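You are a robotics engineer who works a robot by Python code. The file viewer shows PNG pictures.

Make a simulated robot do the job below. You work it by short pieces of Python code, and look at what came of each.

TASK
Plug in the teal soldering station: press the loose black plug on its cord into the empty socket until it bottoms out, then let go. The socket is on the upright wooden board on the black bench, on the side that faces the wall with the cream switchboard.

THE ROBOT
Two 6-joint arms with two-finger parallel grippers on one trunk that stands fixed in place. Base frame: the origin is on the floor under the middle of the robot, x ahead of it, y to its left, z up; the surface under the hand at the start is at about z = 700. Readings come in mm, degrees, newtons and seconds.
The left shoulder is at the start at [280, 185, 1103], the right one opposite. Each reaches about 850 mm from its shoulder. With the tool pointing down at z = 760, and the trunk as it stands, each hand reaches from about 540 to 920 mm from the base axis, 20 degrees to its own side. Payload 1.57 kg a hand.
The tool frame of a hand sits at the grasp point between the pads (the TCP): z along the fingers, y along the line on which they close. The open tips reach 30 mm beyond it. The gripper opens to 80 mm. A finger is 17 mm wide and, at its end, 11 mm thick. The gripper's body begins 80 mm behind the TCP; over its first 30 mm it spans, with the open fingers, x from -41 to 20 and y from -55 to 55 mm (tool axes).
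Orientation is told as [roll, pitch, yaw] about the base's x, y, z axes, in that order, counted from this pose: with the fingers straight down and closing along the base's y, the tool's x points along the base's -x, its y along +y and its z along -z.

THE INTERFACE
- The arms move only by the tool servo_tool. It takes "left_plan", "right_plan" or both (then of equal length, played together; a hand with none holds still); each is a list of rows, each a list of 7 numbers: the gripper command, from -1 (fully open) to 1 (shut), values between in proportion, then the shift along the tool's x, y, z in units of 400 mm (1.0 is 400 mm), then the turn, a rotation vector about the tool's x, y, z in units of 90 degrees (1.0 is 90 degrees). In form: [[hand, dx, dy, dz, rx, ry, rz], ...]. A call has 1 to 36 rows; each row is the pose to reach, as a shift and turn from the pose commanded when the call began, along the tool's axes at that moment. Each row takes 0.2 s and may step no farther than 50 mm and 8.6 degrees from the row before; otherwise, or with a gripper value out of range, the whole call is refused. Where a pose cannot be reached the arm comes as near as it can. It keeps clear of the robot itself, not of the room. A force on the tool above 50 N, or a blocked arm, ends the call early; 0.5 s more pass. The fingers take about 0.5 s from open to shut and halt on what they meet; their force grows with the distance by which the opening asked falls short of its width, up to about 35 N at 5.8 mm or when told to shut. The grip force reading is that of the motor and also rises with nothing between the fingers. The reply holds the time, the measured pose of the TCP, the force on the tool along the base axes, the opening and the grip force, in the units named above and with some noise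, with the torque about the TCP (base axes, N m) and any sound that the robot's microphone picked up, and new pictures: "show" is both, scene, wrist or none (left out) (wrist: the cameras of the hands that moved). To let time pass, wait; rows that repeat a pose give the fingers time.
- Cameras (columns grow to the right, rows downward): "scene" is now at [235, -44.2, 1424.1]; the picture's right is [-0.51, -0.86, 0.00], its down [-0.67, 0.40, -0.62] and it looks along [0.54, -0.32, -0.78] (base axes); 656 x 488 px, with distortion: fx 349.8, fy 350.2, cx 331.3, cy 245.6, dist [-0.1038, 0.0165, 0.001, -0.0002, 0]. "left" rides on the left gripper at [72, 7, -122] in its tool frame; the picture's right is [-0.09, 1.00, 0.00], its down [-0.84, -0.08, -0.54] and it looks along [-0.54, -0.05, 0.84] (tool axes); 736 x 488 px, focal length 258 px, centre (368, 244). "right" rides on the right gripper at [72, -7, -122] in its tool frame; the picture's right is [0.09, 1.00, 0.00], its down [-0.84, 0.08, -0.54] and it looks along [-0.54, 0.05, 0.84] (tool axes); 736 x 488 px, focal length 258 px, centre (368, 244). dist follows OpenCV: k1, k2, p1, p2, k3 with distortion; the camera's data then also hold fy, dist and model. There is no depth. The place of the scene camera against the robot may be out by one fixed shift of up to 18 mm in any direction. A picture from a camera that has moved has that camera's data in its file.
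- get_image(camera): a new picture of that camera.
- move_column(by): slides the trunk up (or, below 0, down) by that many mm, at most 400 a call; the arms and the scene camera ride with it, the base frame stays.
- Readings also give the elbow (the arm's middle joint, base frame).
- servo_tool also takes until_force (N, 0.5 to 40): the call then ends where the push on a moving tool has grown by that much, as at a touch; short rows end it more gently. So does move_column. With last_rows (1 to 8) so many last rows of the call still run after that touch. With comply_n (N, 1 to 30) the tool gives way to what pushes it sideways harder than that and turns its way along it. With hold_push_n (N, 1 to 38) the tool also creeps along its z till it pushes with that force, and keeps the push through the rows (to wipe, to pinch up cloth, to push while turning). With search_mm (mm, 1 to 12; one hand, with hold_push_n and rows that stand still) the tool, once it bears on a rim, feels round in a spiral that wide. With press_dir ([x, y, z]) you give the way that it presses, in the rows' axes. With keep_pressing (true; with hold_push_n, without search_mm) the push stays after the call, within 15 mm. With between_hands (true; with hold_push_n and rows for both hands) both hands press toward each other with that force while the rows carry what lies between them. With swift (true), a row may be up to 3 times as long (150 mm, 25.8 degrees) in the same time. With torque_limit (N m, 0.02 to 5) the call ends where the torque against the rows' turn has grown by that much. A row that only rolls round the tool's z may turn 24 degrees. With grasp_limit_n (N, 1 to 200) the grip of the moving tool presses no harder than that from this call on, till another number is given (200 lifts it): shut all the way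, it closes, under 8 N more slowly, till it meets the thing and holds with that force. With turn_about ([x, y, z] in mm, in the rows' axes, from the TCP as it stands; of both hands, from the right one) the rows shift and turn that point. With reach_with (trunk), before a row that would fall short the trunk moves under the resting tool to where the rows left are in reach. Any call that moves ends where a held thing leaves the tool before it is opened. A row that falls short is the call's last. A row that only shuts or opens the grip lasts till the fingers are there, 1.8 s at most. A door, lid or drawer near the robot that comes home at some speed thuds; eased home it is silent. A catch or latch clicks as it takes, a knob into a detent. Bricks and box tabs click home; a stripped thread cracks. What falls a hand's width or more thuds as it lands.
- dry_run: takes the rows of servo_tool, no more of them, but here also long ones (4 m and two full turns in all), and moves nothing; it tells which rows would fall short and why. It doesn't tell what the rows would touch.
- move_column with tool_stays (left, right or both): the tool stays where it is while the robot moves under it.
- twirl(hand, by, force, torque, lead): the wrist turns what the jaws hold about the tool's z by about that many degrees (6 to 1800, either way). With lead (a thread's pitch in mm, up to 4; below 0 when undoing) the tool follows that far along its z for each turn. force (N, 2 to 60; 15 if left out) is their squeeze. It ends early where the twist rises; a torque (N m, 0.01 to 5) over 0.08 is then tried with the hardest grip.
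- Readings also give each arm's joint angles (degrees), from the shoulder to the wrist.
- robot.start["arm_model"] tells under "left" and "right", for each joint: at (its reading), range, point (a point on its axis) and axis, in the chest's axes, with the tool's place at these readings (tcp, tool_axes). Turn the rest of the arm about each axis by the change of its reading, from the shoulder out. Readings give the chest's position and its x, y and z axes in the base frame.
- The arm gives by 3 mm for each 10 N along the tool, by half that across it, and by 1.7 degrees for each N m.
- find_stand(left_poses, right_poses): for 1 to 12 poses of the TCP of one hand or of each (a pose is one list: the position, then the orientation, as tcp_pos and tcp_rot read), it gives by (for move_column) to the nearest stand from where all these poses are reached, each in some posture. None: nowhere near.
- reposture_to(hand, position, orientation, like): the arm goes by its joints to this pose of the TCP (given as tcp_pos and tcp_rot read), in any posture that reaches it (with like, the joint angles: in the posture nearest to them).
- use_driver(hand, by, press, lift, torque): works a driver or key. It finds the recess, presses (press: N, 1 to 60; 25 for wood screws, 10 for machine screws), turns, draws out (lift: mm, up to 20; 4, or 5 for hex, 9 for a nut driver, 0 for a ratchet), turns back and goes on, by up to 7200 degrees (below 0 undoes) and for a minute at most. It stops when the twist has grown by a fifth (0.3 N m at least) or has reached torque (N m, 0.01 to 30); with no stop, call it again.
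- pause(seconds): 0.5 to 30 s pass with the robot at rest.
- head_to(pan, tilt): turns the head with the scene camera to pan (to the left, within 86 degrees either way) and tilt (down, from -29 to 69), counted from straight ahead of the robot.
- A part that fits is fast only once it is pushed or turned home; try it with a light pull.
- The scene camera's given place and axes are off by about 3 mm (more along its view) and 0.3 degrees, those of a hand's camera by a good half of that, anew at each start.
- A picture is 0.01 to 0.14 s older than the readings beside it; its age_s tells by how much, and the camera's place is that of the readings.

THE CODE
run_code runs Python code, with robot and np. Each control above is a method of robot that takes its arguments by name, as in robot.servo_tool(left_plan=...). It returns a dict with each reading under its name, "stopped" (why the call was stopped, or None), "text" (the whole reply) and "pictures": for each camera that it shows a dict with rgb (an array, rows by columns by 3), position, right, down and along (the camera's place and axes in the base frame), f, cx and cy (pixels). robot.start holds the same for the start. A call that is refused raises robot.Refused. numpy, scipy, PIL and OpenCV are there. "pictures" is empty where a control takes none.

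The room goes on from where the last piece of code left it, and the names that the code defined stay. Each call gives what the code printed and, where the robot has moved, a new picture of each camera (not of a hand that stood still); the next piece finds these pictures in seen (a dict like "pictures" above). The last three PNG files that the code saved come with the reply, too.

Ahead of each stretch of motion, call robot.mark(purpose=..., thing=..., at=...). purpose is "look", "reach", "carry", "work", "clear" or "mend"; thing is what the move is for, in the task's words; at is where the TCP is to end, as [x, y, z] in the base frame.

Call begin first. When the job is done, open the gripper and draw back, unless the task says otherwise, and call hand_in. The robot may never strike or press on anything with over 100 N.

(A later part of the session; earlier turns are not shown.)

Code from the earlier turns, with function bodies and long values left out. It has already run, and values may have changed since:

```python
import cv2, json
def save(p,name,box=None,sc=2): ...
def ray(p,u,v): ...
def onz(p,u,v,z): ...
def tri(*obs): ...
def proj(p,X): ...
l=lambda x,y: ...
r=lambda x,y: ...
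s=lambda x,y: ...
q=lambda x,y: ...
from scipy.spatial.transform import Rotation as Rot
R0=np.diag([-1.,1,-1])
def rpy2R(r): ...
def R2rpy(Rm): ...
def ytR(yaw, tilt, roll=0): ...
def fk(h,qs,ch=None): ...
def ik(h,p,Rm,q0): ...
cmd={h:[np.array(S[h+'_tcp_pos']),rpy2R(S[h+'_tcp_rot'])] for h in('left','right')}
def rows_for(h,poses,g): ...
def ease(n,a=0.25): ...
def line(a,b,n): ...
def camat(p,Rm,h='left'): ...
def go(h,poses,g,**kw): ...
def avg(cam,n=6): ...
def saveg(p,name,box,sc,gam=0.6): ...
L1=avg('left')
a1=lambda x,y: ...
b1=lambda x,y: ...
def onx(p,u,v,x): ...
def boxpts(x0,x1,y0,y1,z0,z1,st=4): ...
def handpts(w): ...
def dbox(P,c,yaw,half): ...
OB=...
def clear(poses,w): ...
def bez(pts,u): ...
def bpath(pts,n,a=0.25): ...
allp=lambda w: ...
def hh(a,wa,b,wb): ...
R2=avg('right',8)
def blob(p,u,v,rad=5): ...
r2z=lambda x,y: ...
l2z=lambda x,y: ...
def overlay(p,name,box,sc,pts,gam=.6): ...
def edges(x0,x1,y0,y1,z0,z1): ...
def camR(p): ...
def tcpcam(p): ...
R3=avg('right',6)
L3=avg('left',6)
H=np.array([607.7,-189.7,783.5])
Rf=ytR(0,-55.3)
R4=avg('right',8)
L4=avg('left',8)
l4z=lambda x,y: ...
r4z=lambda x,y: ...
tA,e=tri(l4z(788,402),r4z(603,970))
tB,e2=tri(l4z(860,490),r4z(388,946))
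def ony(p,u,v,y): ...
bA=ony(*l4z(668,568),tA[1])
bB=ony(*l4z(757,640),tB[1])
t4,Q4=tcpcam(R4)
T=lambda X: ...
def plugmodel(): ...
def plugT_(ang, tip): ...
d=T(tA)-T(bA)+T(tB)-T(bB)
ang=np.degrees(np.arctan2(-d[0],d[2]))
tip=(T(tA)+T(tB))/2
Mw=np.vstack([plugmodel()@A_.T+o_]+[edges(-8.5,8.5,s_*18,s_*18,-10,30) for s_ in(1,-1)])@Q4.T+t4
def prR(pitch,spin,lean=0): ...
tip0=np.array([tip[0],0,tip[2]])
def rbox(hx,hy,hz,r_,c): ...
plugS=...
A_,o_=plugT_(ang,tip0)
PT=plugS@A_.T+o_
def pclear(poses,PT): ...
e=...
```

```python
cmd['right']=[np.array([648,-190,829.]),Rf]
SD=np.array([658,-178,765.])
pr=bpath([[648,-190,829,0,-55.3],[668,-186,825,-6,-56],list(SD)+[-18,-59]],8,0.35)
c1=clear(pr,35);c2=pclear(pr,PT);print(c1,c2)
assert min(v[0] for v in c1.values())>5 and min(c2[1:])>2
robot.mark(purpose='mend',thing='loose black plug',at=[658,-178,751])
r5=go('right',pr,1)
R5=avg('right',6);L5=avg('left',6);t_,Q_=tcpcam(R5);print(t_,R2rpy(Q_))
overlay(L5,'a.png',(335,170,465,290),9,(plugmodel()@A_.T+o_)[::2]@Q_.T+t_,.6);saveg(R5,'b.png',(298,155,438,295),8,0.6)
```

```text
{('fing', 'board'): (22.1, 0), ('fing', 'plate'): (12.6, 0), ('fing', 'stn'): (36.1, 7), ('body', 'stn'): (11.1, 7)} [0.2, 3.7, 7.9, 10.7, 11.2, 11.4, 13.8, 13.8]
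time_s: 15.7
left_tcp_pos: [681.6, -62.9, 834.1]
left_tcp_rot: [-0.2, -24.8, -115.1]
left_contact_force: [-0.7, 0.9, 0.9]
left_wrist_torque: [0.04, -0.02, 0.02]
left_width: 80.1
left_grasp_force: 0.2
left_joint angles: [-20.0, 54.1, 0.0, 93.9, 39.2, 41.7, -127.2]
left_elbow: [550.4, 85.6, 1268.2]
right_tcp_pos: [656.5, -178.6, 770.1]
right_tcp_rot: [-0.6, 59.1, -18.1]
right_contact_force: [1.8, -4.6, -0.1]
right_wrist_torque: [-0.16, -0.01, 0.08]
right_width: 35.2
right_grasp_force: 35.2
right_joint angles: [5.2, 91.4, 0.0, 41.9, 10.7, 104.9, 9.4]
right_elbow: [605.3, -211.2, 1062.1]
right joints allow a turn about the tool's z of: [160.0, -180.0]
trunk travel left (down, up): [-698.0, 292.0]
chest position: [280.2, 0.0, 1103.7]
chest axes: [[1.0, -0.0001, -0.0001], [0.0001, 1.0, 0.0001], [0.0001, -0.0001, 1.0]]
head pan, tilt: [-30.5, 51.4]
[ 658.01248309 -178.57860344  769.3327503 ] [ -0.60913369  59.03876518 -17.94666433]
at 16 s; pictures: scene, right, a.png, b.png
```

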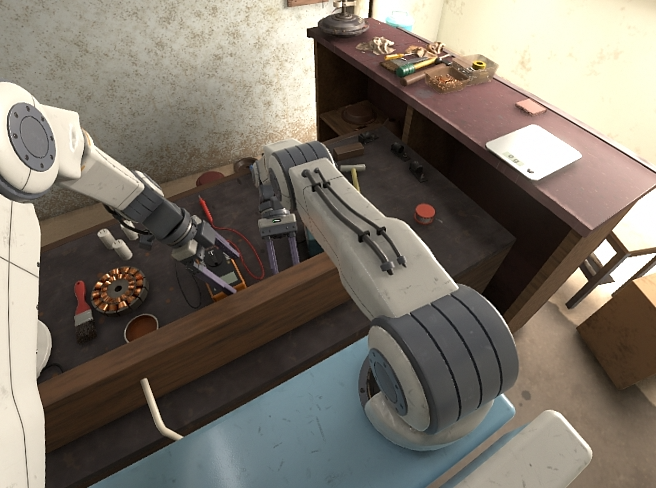

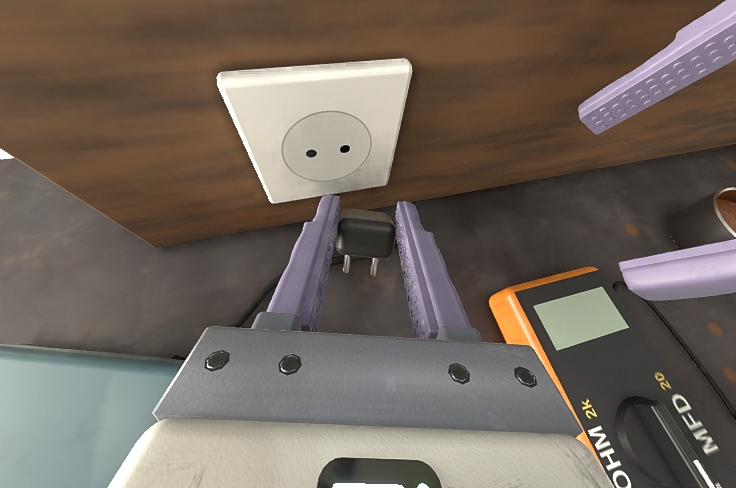

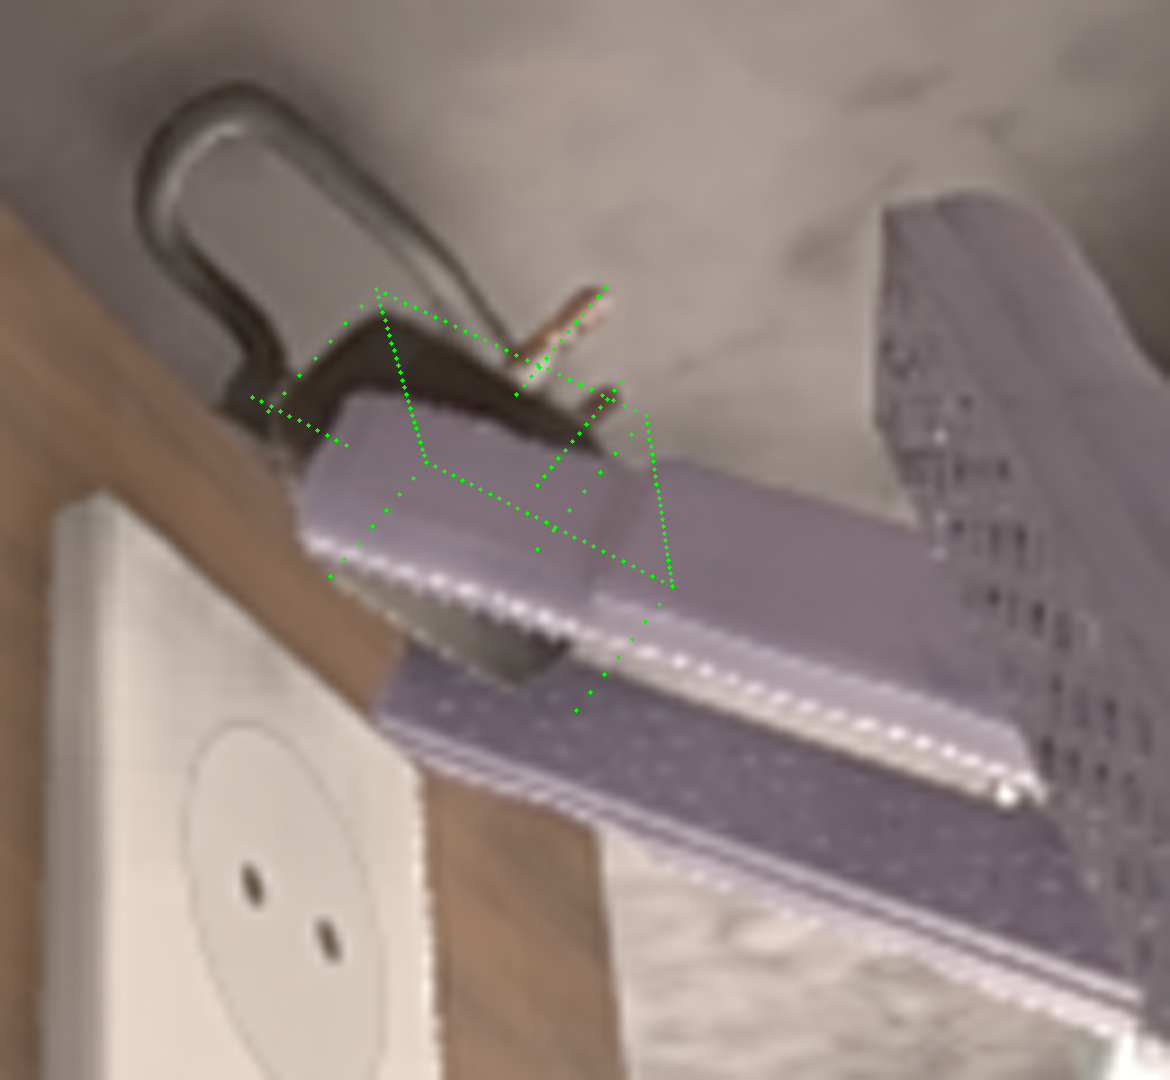

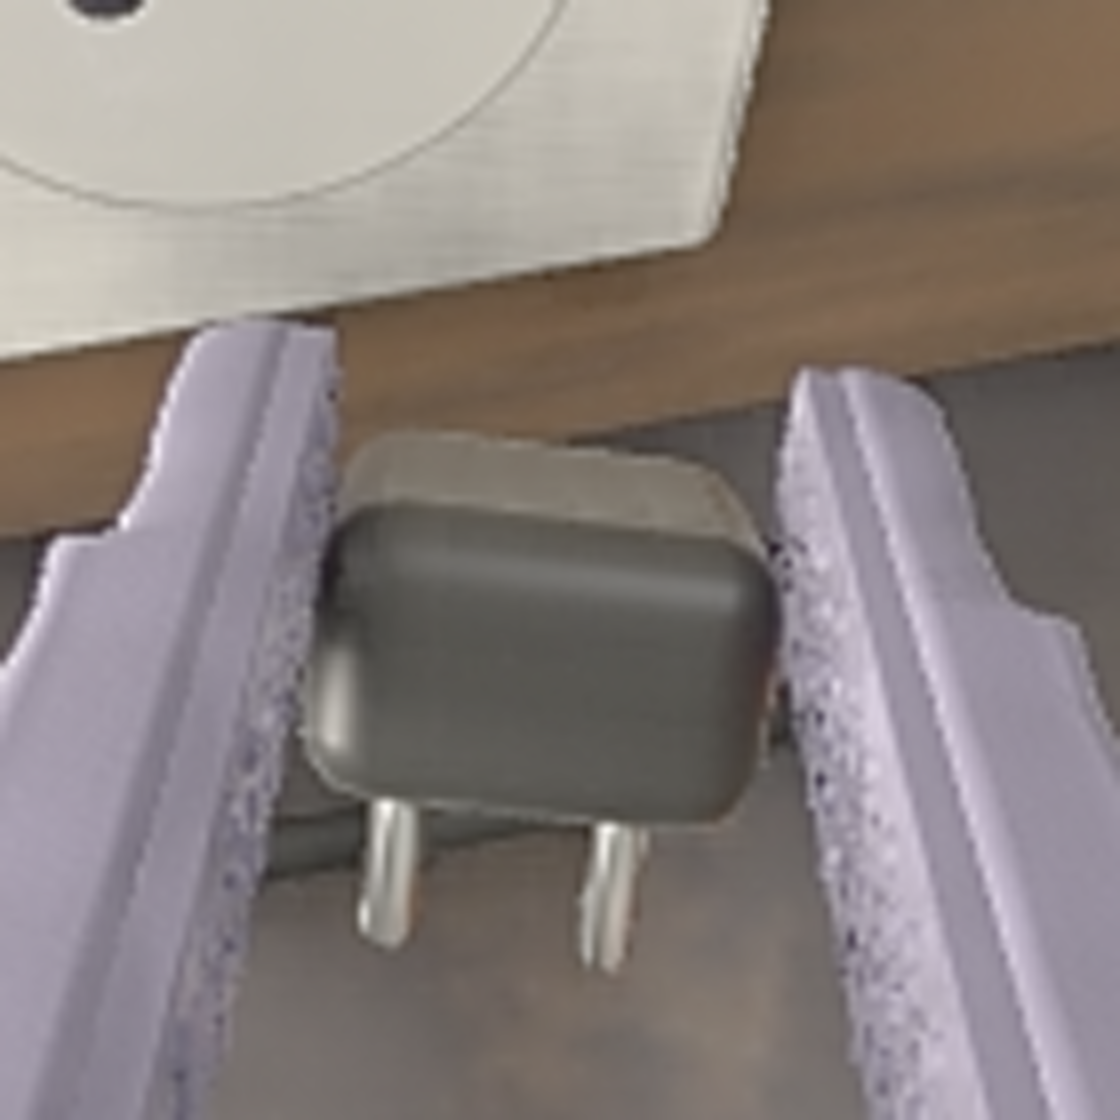

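```python
ims=[]
for p in (L3,L4,L5):
    saveg(p,'t.png',(450,170,600,310),5,.7);ims.append(cv2.imread('t.png'))
cv2.imwrite('a.png',np.hstack(ims))
def shift(pa,pb,box):
    x0,y0,x1,y1=box;A=pa['rgbf'].mean(2).astype(np.float32);B=pb['rgbf'].mean(2).astype(np.float32)
    up=lambda a:cv2.resize(a,None,fx=8,fy=8,interpolation=cv2.INTER_CUBIC)
    m=cv2.matchTemplate(up(B[y0-12:y1+12,x0-12:x1+12]),up(A[y0:y1,x0:x1]),cv2.TM_CCOEFF_NORMED);_,mx,_,lc=cv2.minMaxLoc(m);return np.array(lc)/8-12,round(mx,2)
for nm,b in(('stn top corner',(548,245,568,265)),('stn bottom corner',(525,198,545,218)),('shade',(625,250,660,275))):
    print(nm,shift(L3,L4,b),shift(L3,L5,b))
save(R5,'b.png',None,2);save(R4,'c.png',None,2)
print(tri(blob(R5,345,149,8),blob(L5,363,268.5,4)),tri(blob(R5,311,153,8),blob(L5,371.5,274.5,4)))
```

```text
stn top corner (array([-0.25 ,  0.625]), 0.99) (array([-12., -12.]), 0.5)
stn bottom corner (array([0.  , 0.75]), 0.99) (array([0.  , 0.75]), 0.99)
shade (array([-0.125,  0.625]), 0.99) (array([0.   , 0.375]), 0.99)
(array([ 607.3, -180.7,  783.3]), [0.3, 0.3]) (array([ 607.1, -200.1,  783.1]), [0.3, 0.3])
at 16 s; pictures: t.png, b.png, c.png
```

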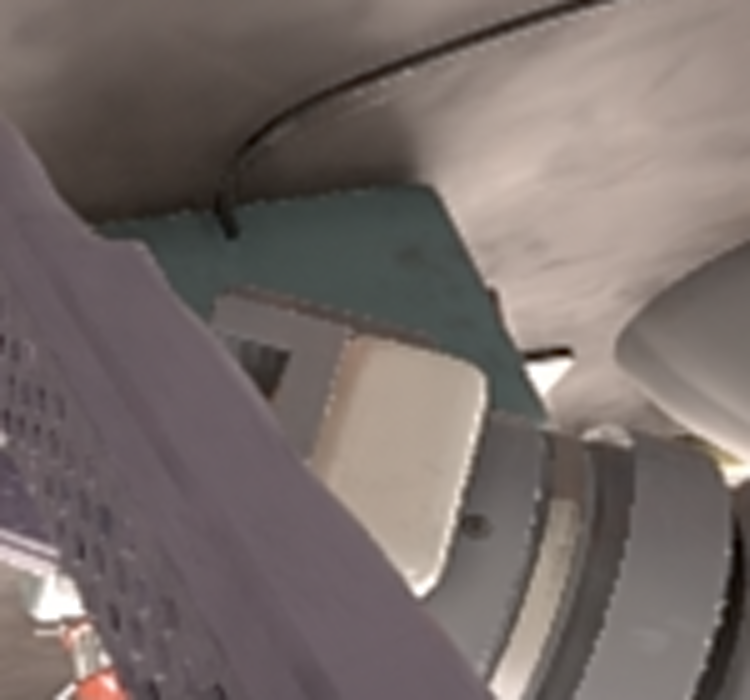

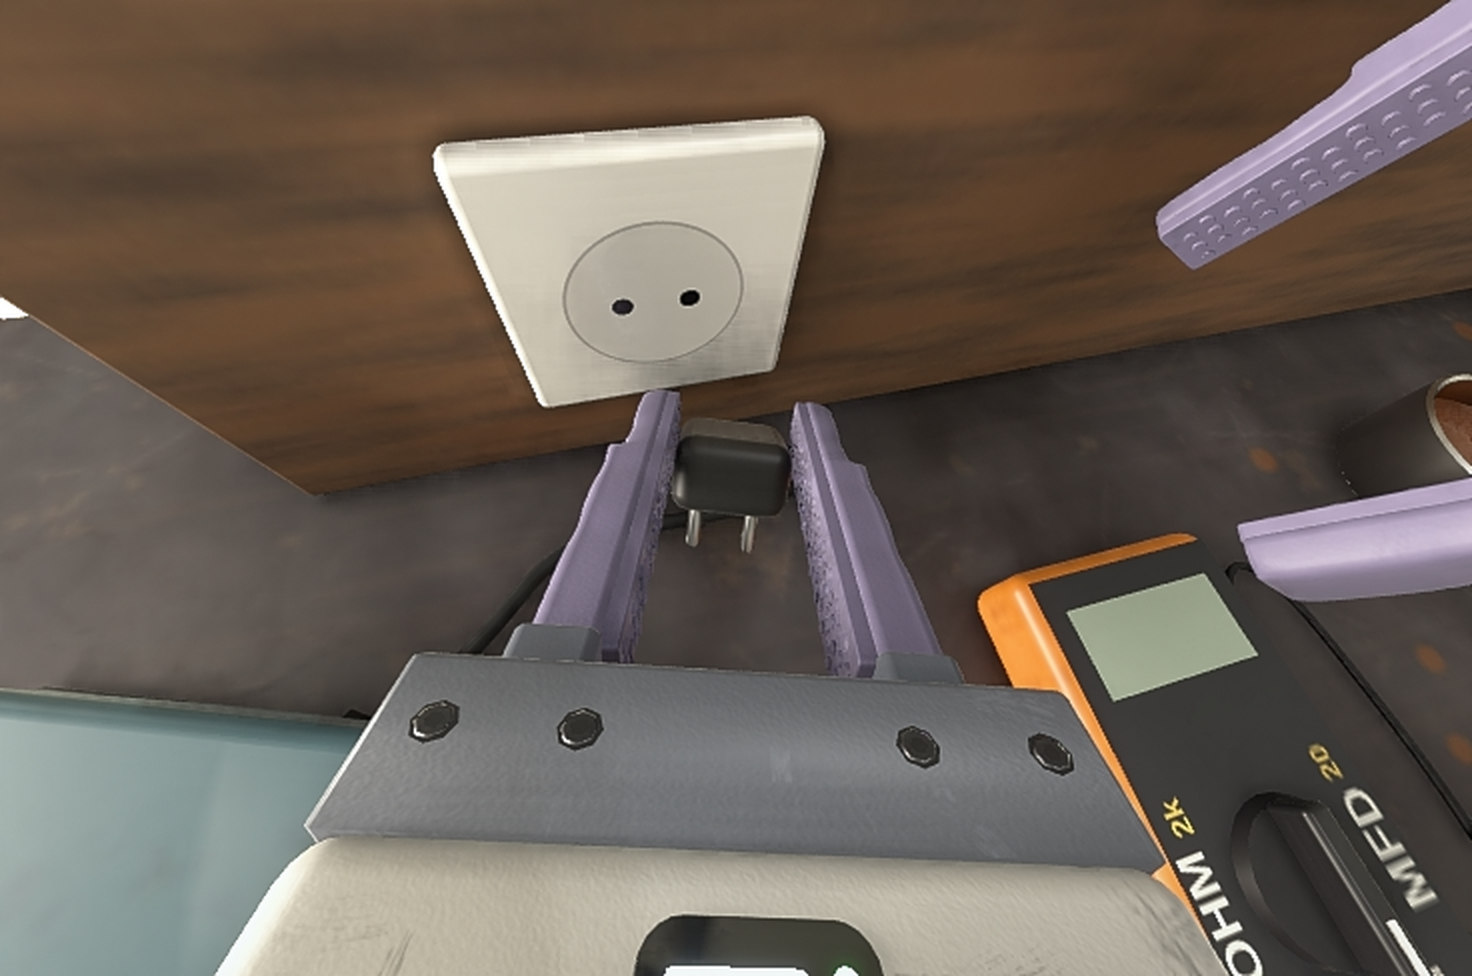

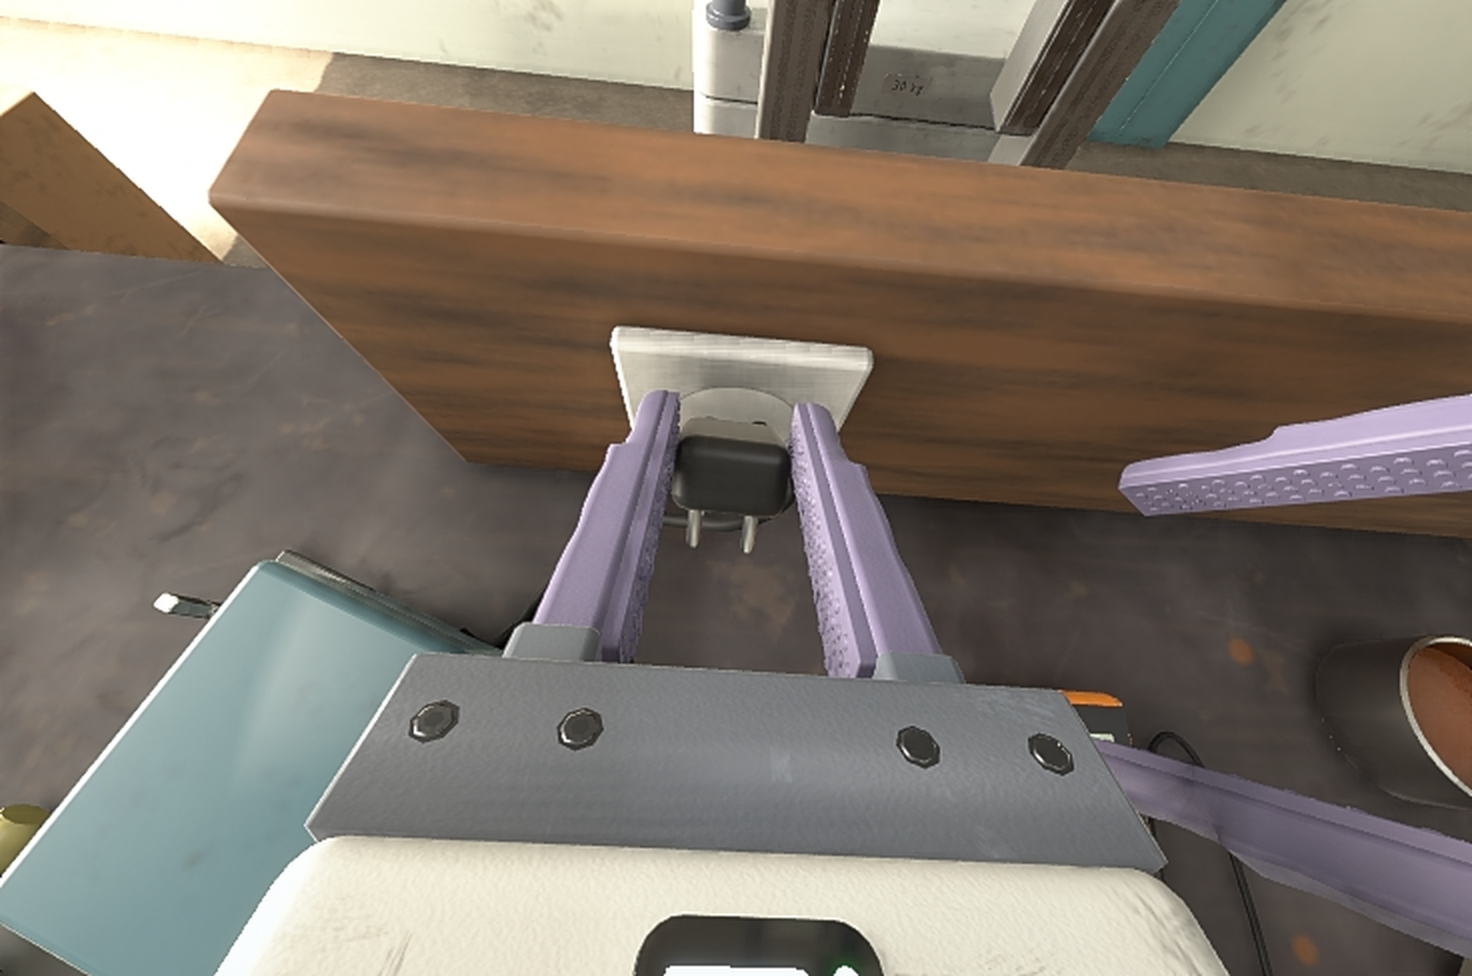

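```python
def handpts(w):
    return {'fing':np.vstack([boxpts(-8.5,8.5,s_*w/2,s_*(w/2+11),0,30) for s_ in(1,-1)]+[boxpts(-10,10,s_*w/2,s_*(w/2+15),-80,0) for s_ in(1,-1)]),
     'body':np.vstack([boxpts(-22,20,-55,55,-112,-80),boxpts(-41,-20,-28,28,-125,-80),boxpts(-40,40,-40,40,-225,-110,8)]),'cam':boxpts(55,100,-25,25,-155,-108,6)}
cmd['right'][0]=np.array([657.5,-178.6,769.6])
SD=np.array([660,-191,759.])
pr=bpath([[657.5,-178.6,769.6,-18,-59],list(SD)+[-11,-59]],4,0.4)
c1=clear(pr+[(SD-[0,0,10],pr[-1][1])],48);c2=pclear(pr,PT);print(c1,c2)
assert min(v[0] for v in c1.values())>5 and min(c2)>2
r6=go('right',pr+[pr[-1]]*2,1)
R6=avg('right',4);t_,Q_=tcpcam(R6);print(t_,R2rpy(Q_))
```

```text
{('fing', 'board'): (21.3, 0), ('fing', 'plate'): (11.8, 0), ('fing', 'stn'): (21.3, 4), ('body', 'stn'): (9.3, 4)} [12.9, 15.0, 17.7, 18.1]
time_s: 17.1
left_tcp_pos: [681.5, -62.7, 834.2]
left_tcp_rot: [-0.2, -25.1, -115.2]
left_contact_force: [0.2, -0.2, -0.4]
left_mean force: [-0.21, -0.47, 0.46]
left_wrist_torque: [0.01, -0.04, -0.02]
left_width: 80.1
left_grasp_force: 0.1
left_joint angles: [-20.1, 54.1, 0.0, 93.9, 39.2, 41.7, -127.1]
left_elbow: [550.4, 85.6, 1268.2]
right_tcp_pos: [659.8, -189.3, 759.0]
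right_tcp_rot: [0.9, 59.7, -10.4]
right_contact_force: [0.8, 1.1, 5.1]
right_mean force: [1.37, 1.05, 4.67]
right_wrist_torque: [0.18, 0.18, -0.1]
right_width: 35.2
right_grasp_force: 35.2
right_joint angles: [4.3, 97.3, 0.0, 31.0, 6.6, 111.0, 5.5]
right_elbow: [600.6, -209.7, 1024.1]
right joints allow a turn about the tool's z of: [160.0, -170.0]
trunk travel left (down, up): [-698.0, 292.0]
chest position: [280.1, 0.3, 1103.8]
chest axes: [[1.0, 0.0002, 0.0], [-0.0002, 1.0, 0.0], [0.0, 0.0, 1.0]]
head pan, tilt: [-30.5, 51.4]
[ 660.73642978 -187.75417152  759.43730803] [  0.62539224  59.56681715 -10.61307877]
at 17 s; pictures: scene, right
```

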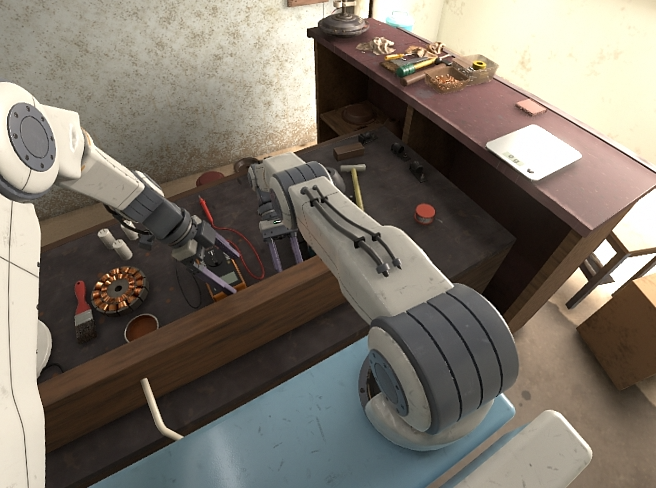

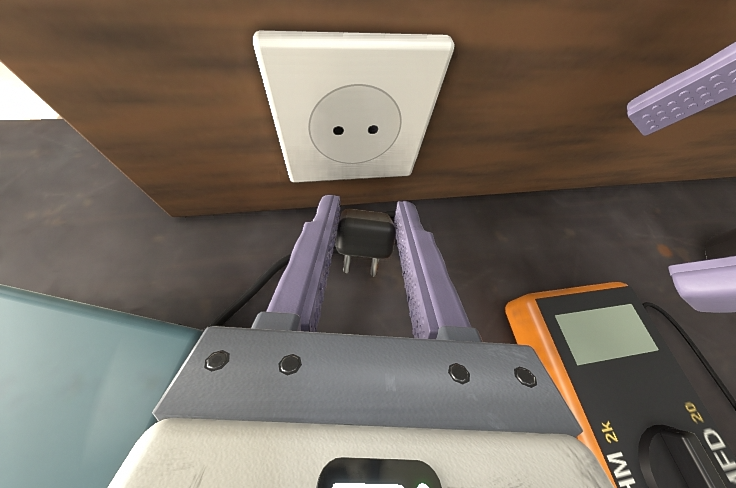

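```python
L6=avg('left',10);R6=avg('right',8);t6,Q6=tcpcam(R6)
saveg(L6,'a.png',(335,170,435,260),12,.45)
overlay(L6,'b.png',(335,170,435,260),12,(plugmodel()@A_.T+o_)@Q6.T+t6,.45)
saveg(R6,'c.png',(200,170,440,340),5,.45)
print((PT@Q6.T+t6)[:,2].min(),Q6@tip0+t6)
print('bench z', tri((R6,172,216.5),(R2,278,210)),tri((R6,172,216.5),(R3,258,232)))
```

```text
707.1960400443451 [ 665.88895912 -188.4953395   710.7078035 ]
bench z (array([ 596.5, -329.8,  699.6]), [0.1, 0.1]) (array([ 598.8, -328.2,  702.5]), [0.2, 0.2])
at 17 s; pictures: a.png, b.png, c.png
```

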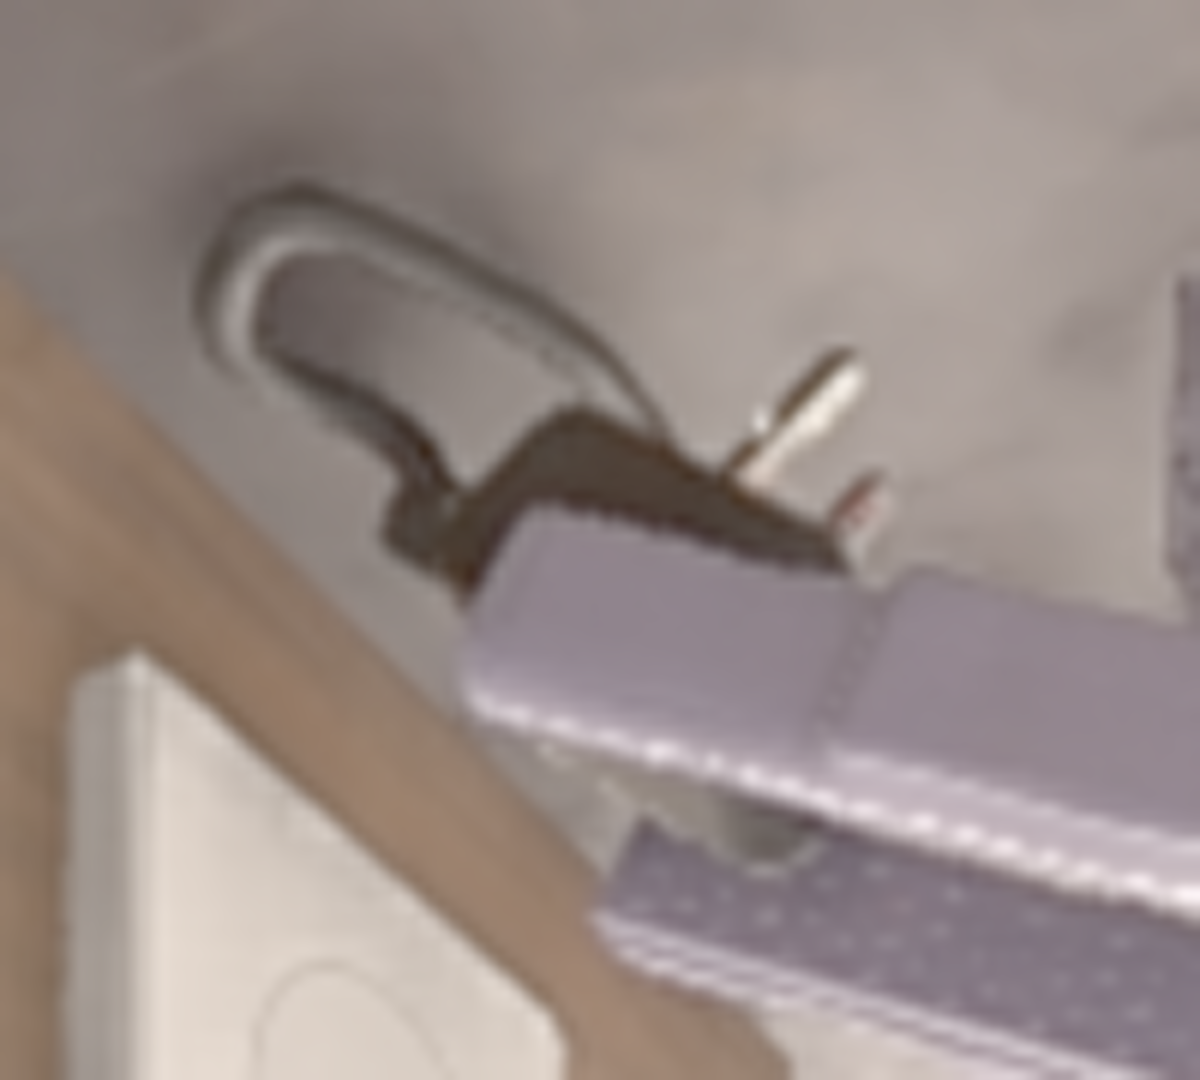

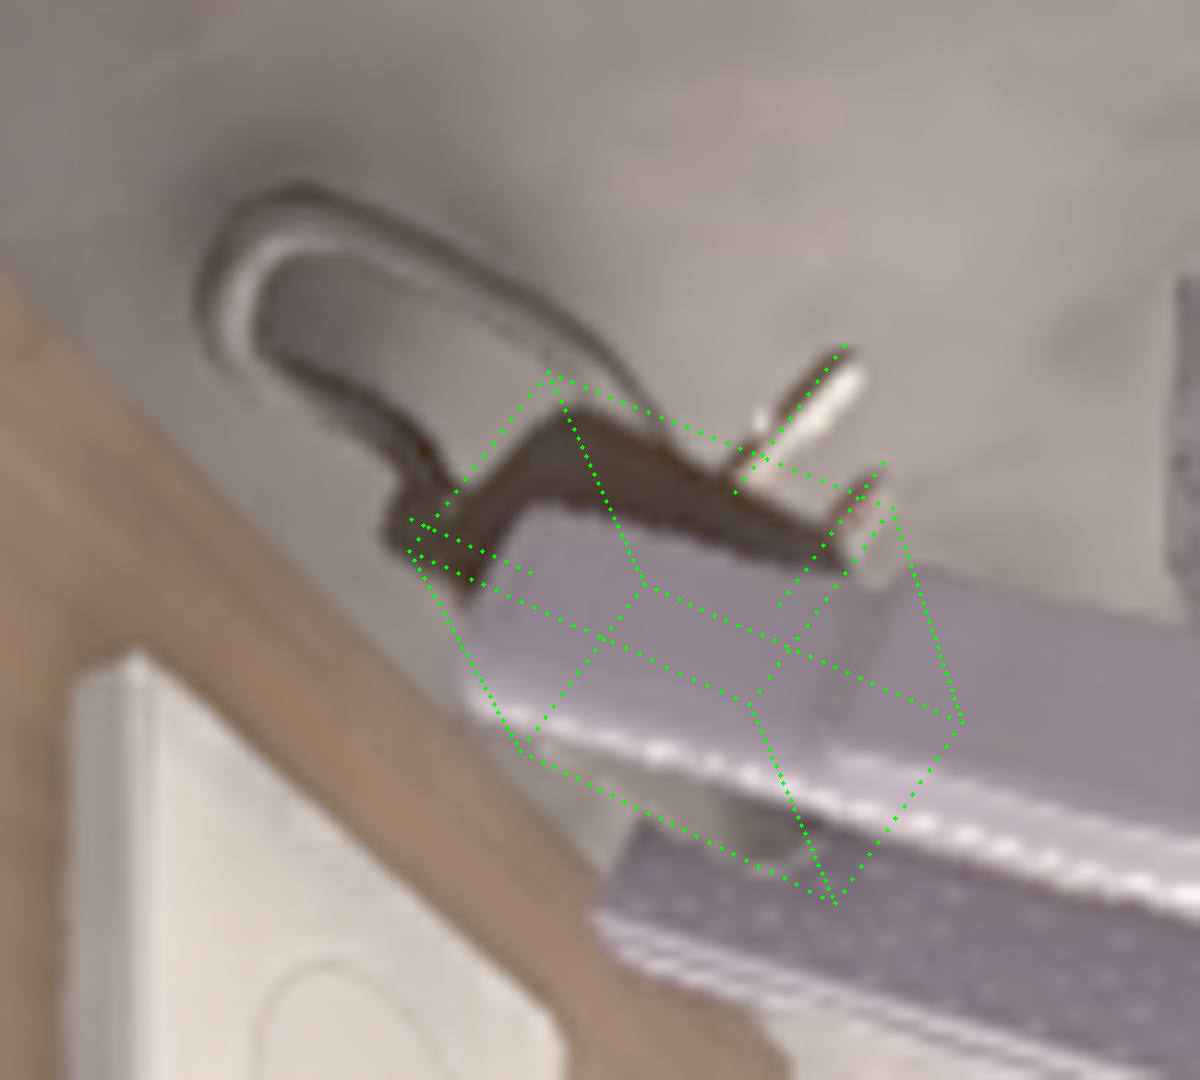

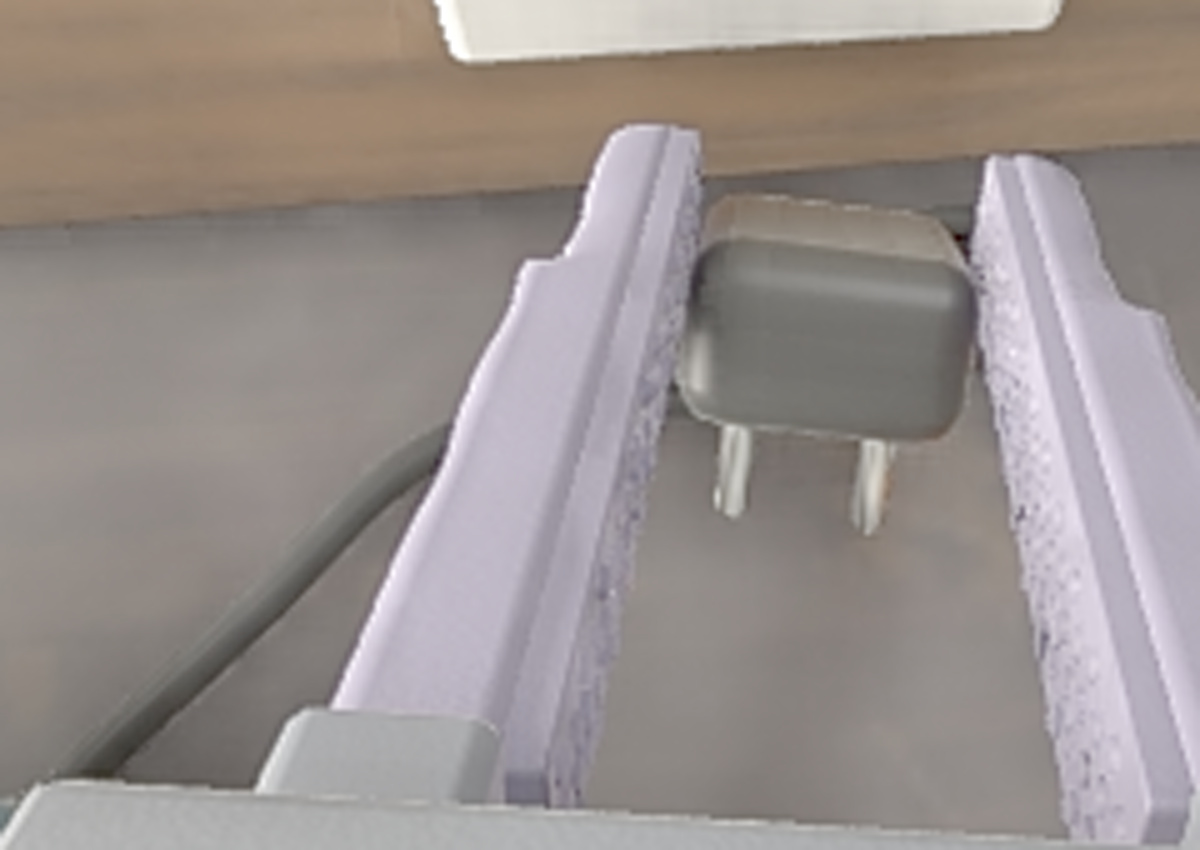

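```python
cmd['right'][0]=np.array([660,-189.3,758.6])
SD=np.array([657,-188.7,737.])
pr=bpath([[660,-189.3,758.6,-11,-59],list(SD)+[-11,-55.5]],7,0.2)
c1=clear(pr,36);print(c1,[ik('right',p,Q,[5,90,0,40,6,105,5])[0][[3,5]].tolist() for p,Q in pr])
dr=robot.dry_run(right_plan=rows_for('right',pr,1))['text'];print(dr)
assert min(v[0] for v in c1.values())>4 and 'every row' in dr
robot.mark(purpose='mend',thing='loose black plug',at=[657,-189,740])
r7=go('right',pr,1,grasp_limit_n=9,until_force=25)
L7=avg('left',8);R7=avg('right',8);t7,Q7=tcpcam(R7);print(t7,R2rpy(Q7))
saveg(L7,'a.png',(335,160,435,250),12,.45);saveg(R7,'b.png',(298,155,438,295),8,0.5)
```

```text
{('fing', 'board'): (25.0, 6), ('fing', 'plate'): (16.8, 3), ('fing', 'stn'): (29.0, 5), ('body', 'stn'): (9.3, 6)} [[33.1, 109.0], [34.1, 107.7], [35.2, 106.3], [36.1, 104.9], [37.1, 103.6], [37.9, 102.3], [38.2, 101.9]]
every row is in reach
time_s: 18.9
left_tcp_pos: [681.4, -62.7, 834.4]
left_tcp_rot: [-0.2, -25.1, -115.2]
left_contact_force: [-1.1, -0.1, -0.2]
left_wrist_torque: [-0.02, 0.03, -0.01]
left_width: 80.1
left_grasp_force: 0.1
left_joint angles: [-20.0, 54.1, 0.0, 93.9, 39.2, 41.7, -127.2]
left_elbow: [550.4, 85.6, 1268.2]
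right_tcp_pos: [658.0, -190.3, 740.1]
right_tcp_rot: [-0.1, 56.0, -10.7]
right_contact_force: [2.5, -2.2, 13.7]
right_wrist_torque: [-0.02, 0.0, 0.1]
right_width: 36.3
right_grasp_force: 12.1
right_joint angles: [4.0, 95.5, 0.0, 36.8, 5.6, 103.4, 5.1]
right_elbow: [604.2, -206.6, 1036.8]
right joints allow a turn about the tool's z of: [160.0, -170.0]
trunk travel left (down, up): [-698.0, 292.0]
chest position: [279.9, 0.2, 1103.9]
chest axes: [[1.0, 0.0, 0.0002], [0.0, 1.0, 0.0], [-0.0002, 0.0, 1.0]]
head pan, tilt: [-30.5, 51.4]
[ 657.59663877 -190.50610568  740.27601472] [ -0.16804687  56.00247749 -10.74615903]
at 19 s; pictures: scene, right, a.png, b.png
```

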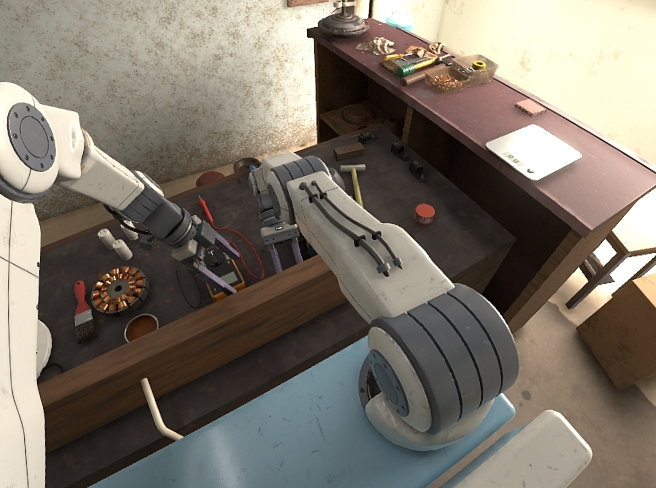

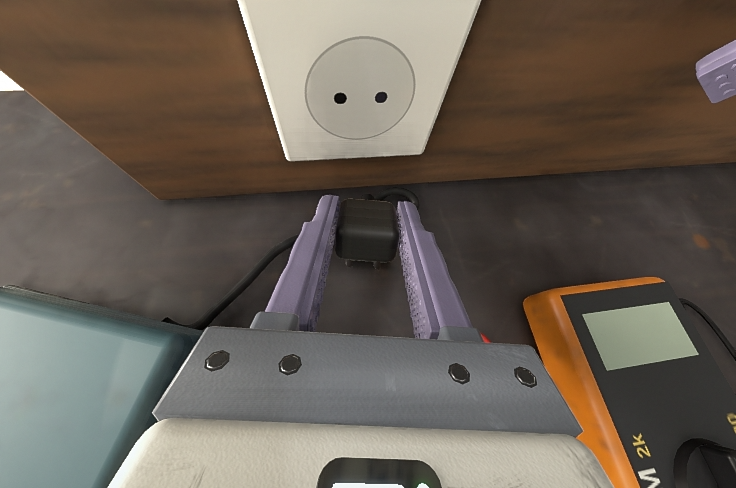

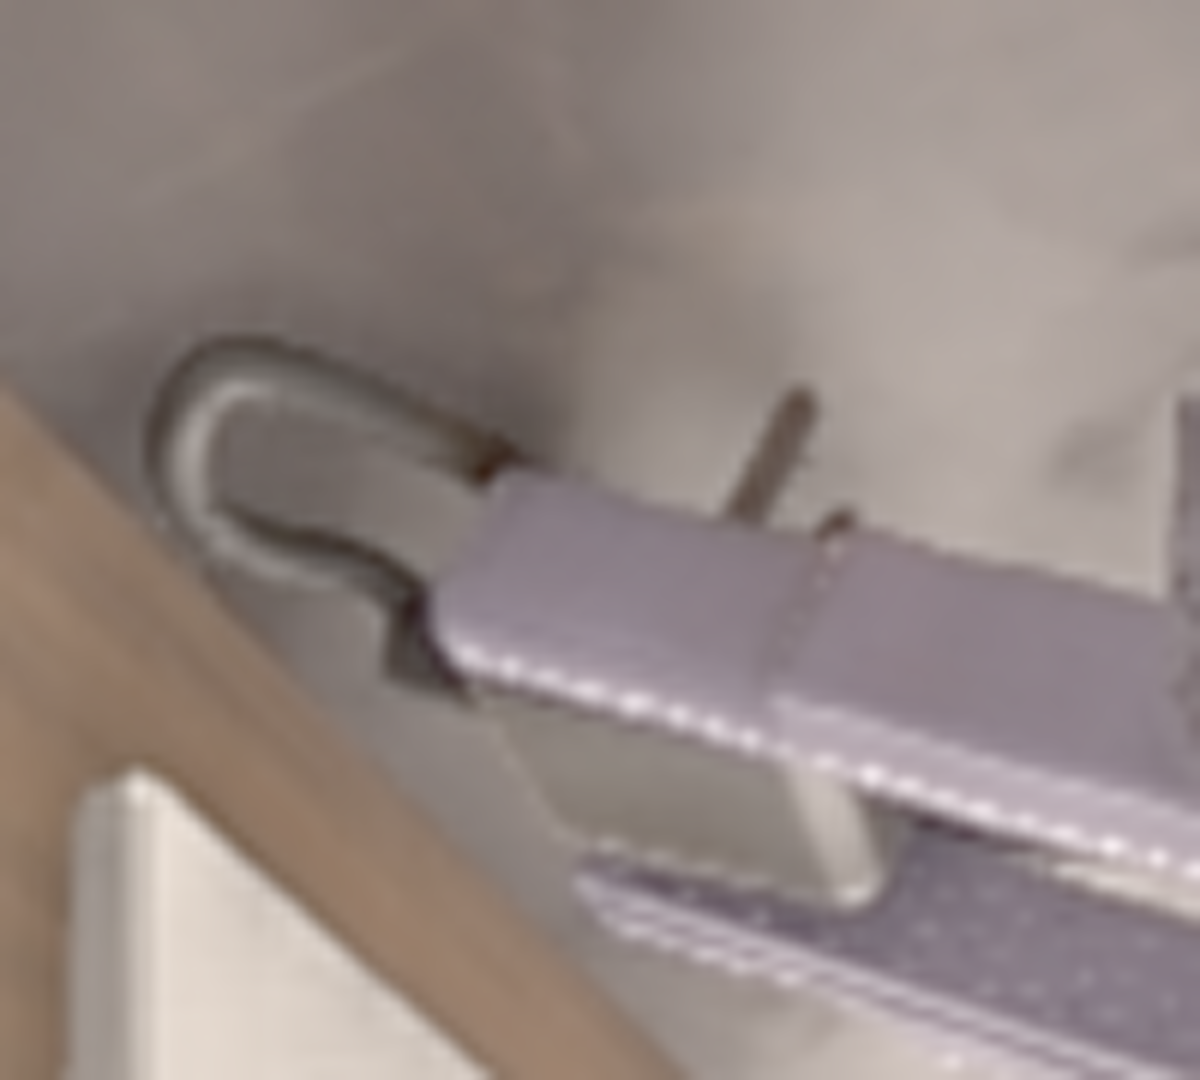

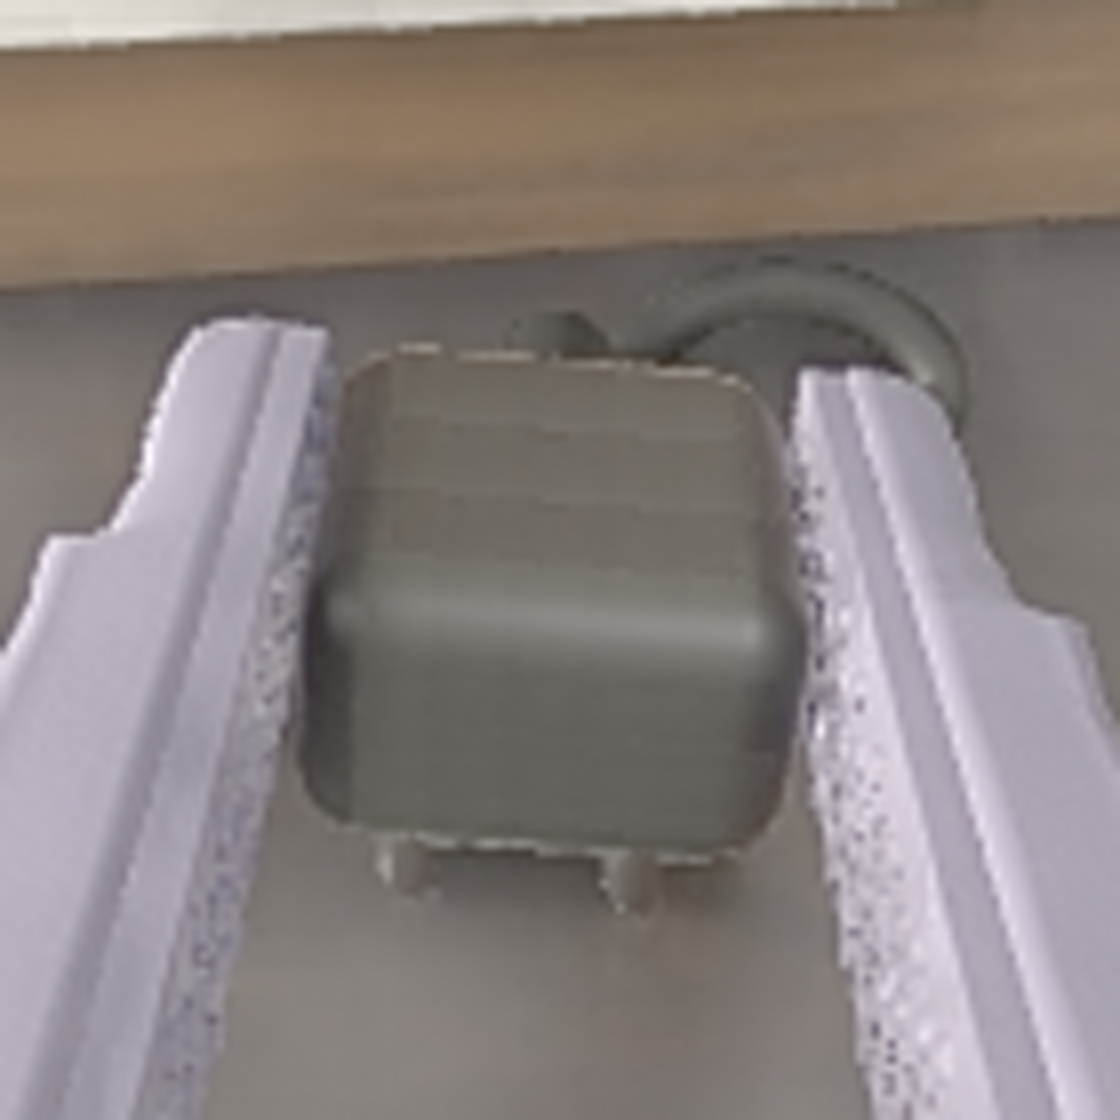

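```python
l7z=lambda x,y:(L7,335+x/12,160+y/12); r7z=lambda x,y:(R7,298+x/8,155+y/8)
tA,e=tri(l7z(802,390),r7z(628,903));tB,e2=tri(l7z(842,512),r7z(408,884));print(tA,e,tB,e2)
T=lambda X:(Q7.T@(np.array(X)-t7)).round(1)
def onplane(p,u,v,X,n):
    o,d=ray(p,u,v);return o+d*((X-o)@n)/(d@n)
bA=onplane(*l7z(742,515),tA,Q7[:,1]);d=T(tA)-T(bA);print(T(tA),T(tB),T(bA),np.degrees(np.arctan2(-d[0],d[2])))
tip7=(T(tA)+T(tB))/2
def silh(p,PTw):
    uv=proj(p,PTw).astype(np.float32);return cv2.convexHull(uv)[:,0]
bodyS=rbox(20,18,11.5,4.5,[0,0,11.5])
pinS=[np.array([[2.3*np.cos(a),s_*9.5+2.3*np.sin(a),z] for z in(-17.5,0) for a in np.arange(0,6.28,.4)]+[[1.2*np.cos(a),s_*9.5+1.2*np.sin(a),-19] for a in np.arange(0,6.28,.4)]) for s_ in(1,-1)]
relS=np.array([[x,5*np.cos(a),12+5*np.sin(a)] for x in(-36,-20) for a in np.arange(0,6.28,.4)])
def ov2(p,name,box,sc,items,gam=.5,extra=None):
    saveg(p,name,box,sc,gam);im=cv2.imread(name)
    for (an,tp,t,Q,col) in items:
        A,o=plugT_(an,tp)
        for P in [bodyS,relS]+pinS:
            h=silh(p,(P@A.T+o)@Q.T+t);cv2.polylines(im,[((h-box[:2])*sc).round().astype(np.int32)],True,col,1,cv2.LINE_AA)
    if extra is not None:
        for u,v in proj(p,extra): cv2.circle(im,(int((u-box[0])*sc),int((v-box[1])*sc)),3,(0,0,255),-1)
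    cv2.imwrite(name,im)
its=[(80,tip7,t7,Q7,(0,255,0)),(74,tip7,t7,Q7,(0,0,255))]
ov2(L7,'a.png',(350,180,420,245),16,its,.45);ov2(R7,'b.png',(323,185,413,275),12,its)
```

```text
[ 663.2 -182.4  696.2] [0.2, 0.2] [ 659.4 -201.3  696.5] [0.1, 0.1]
[-38.8   9.1  21.3] [-38.4 -10.2  21.4] [-23.    9.1  19.7] 84.21760767763595
at 19 s; pictures: a.png, b.png
```

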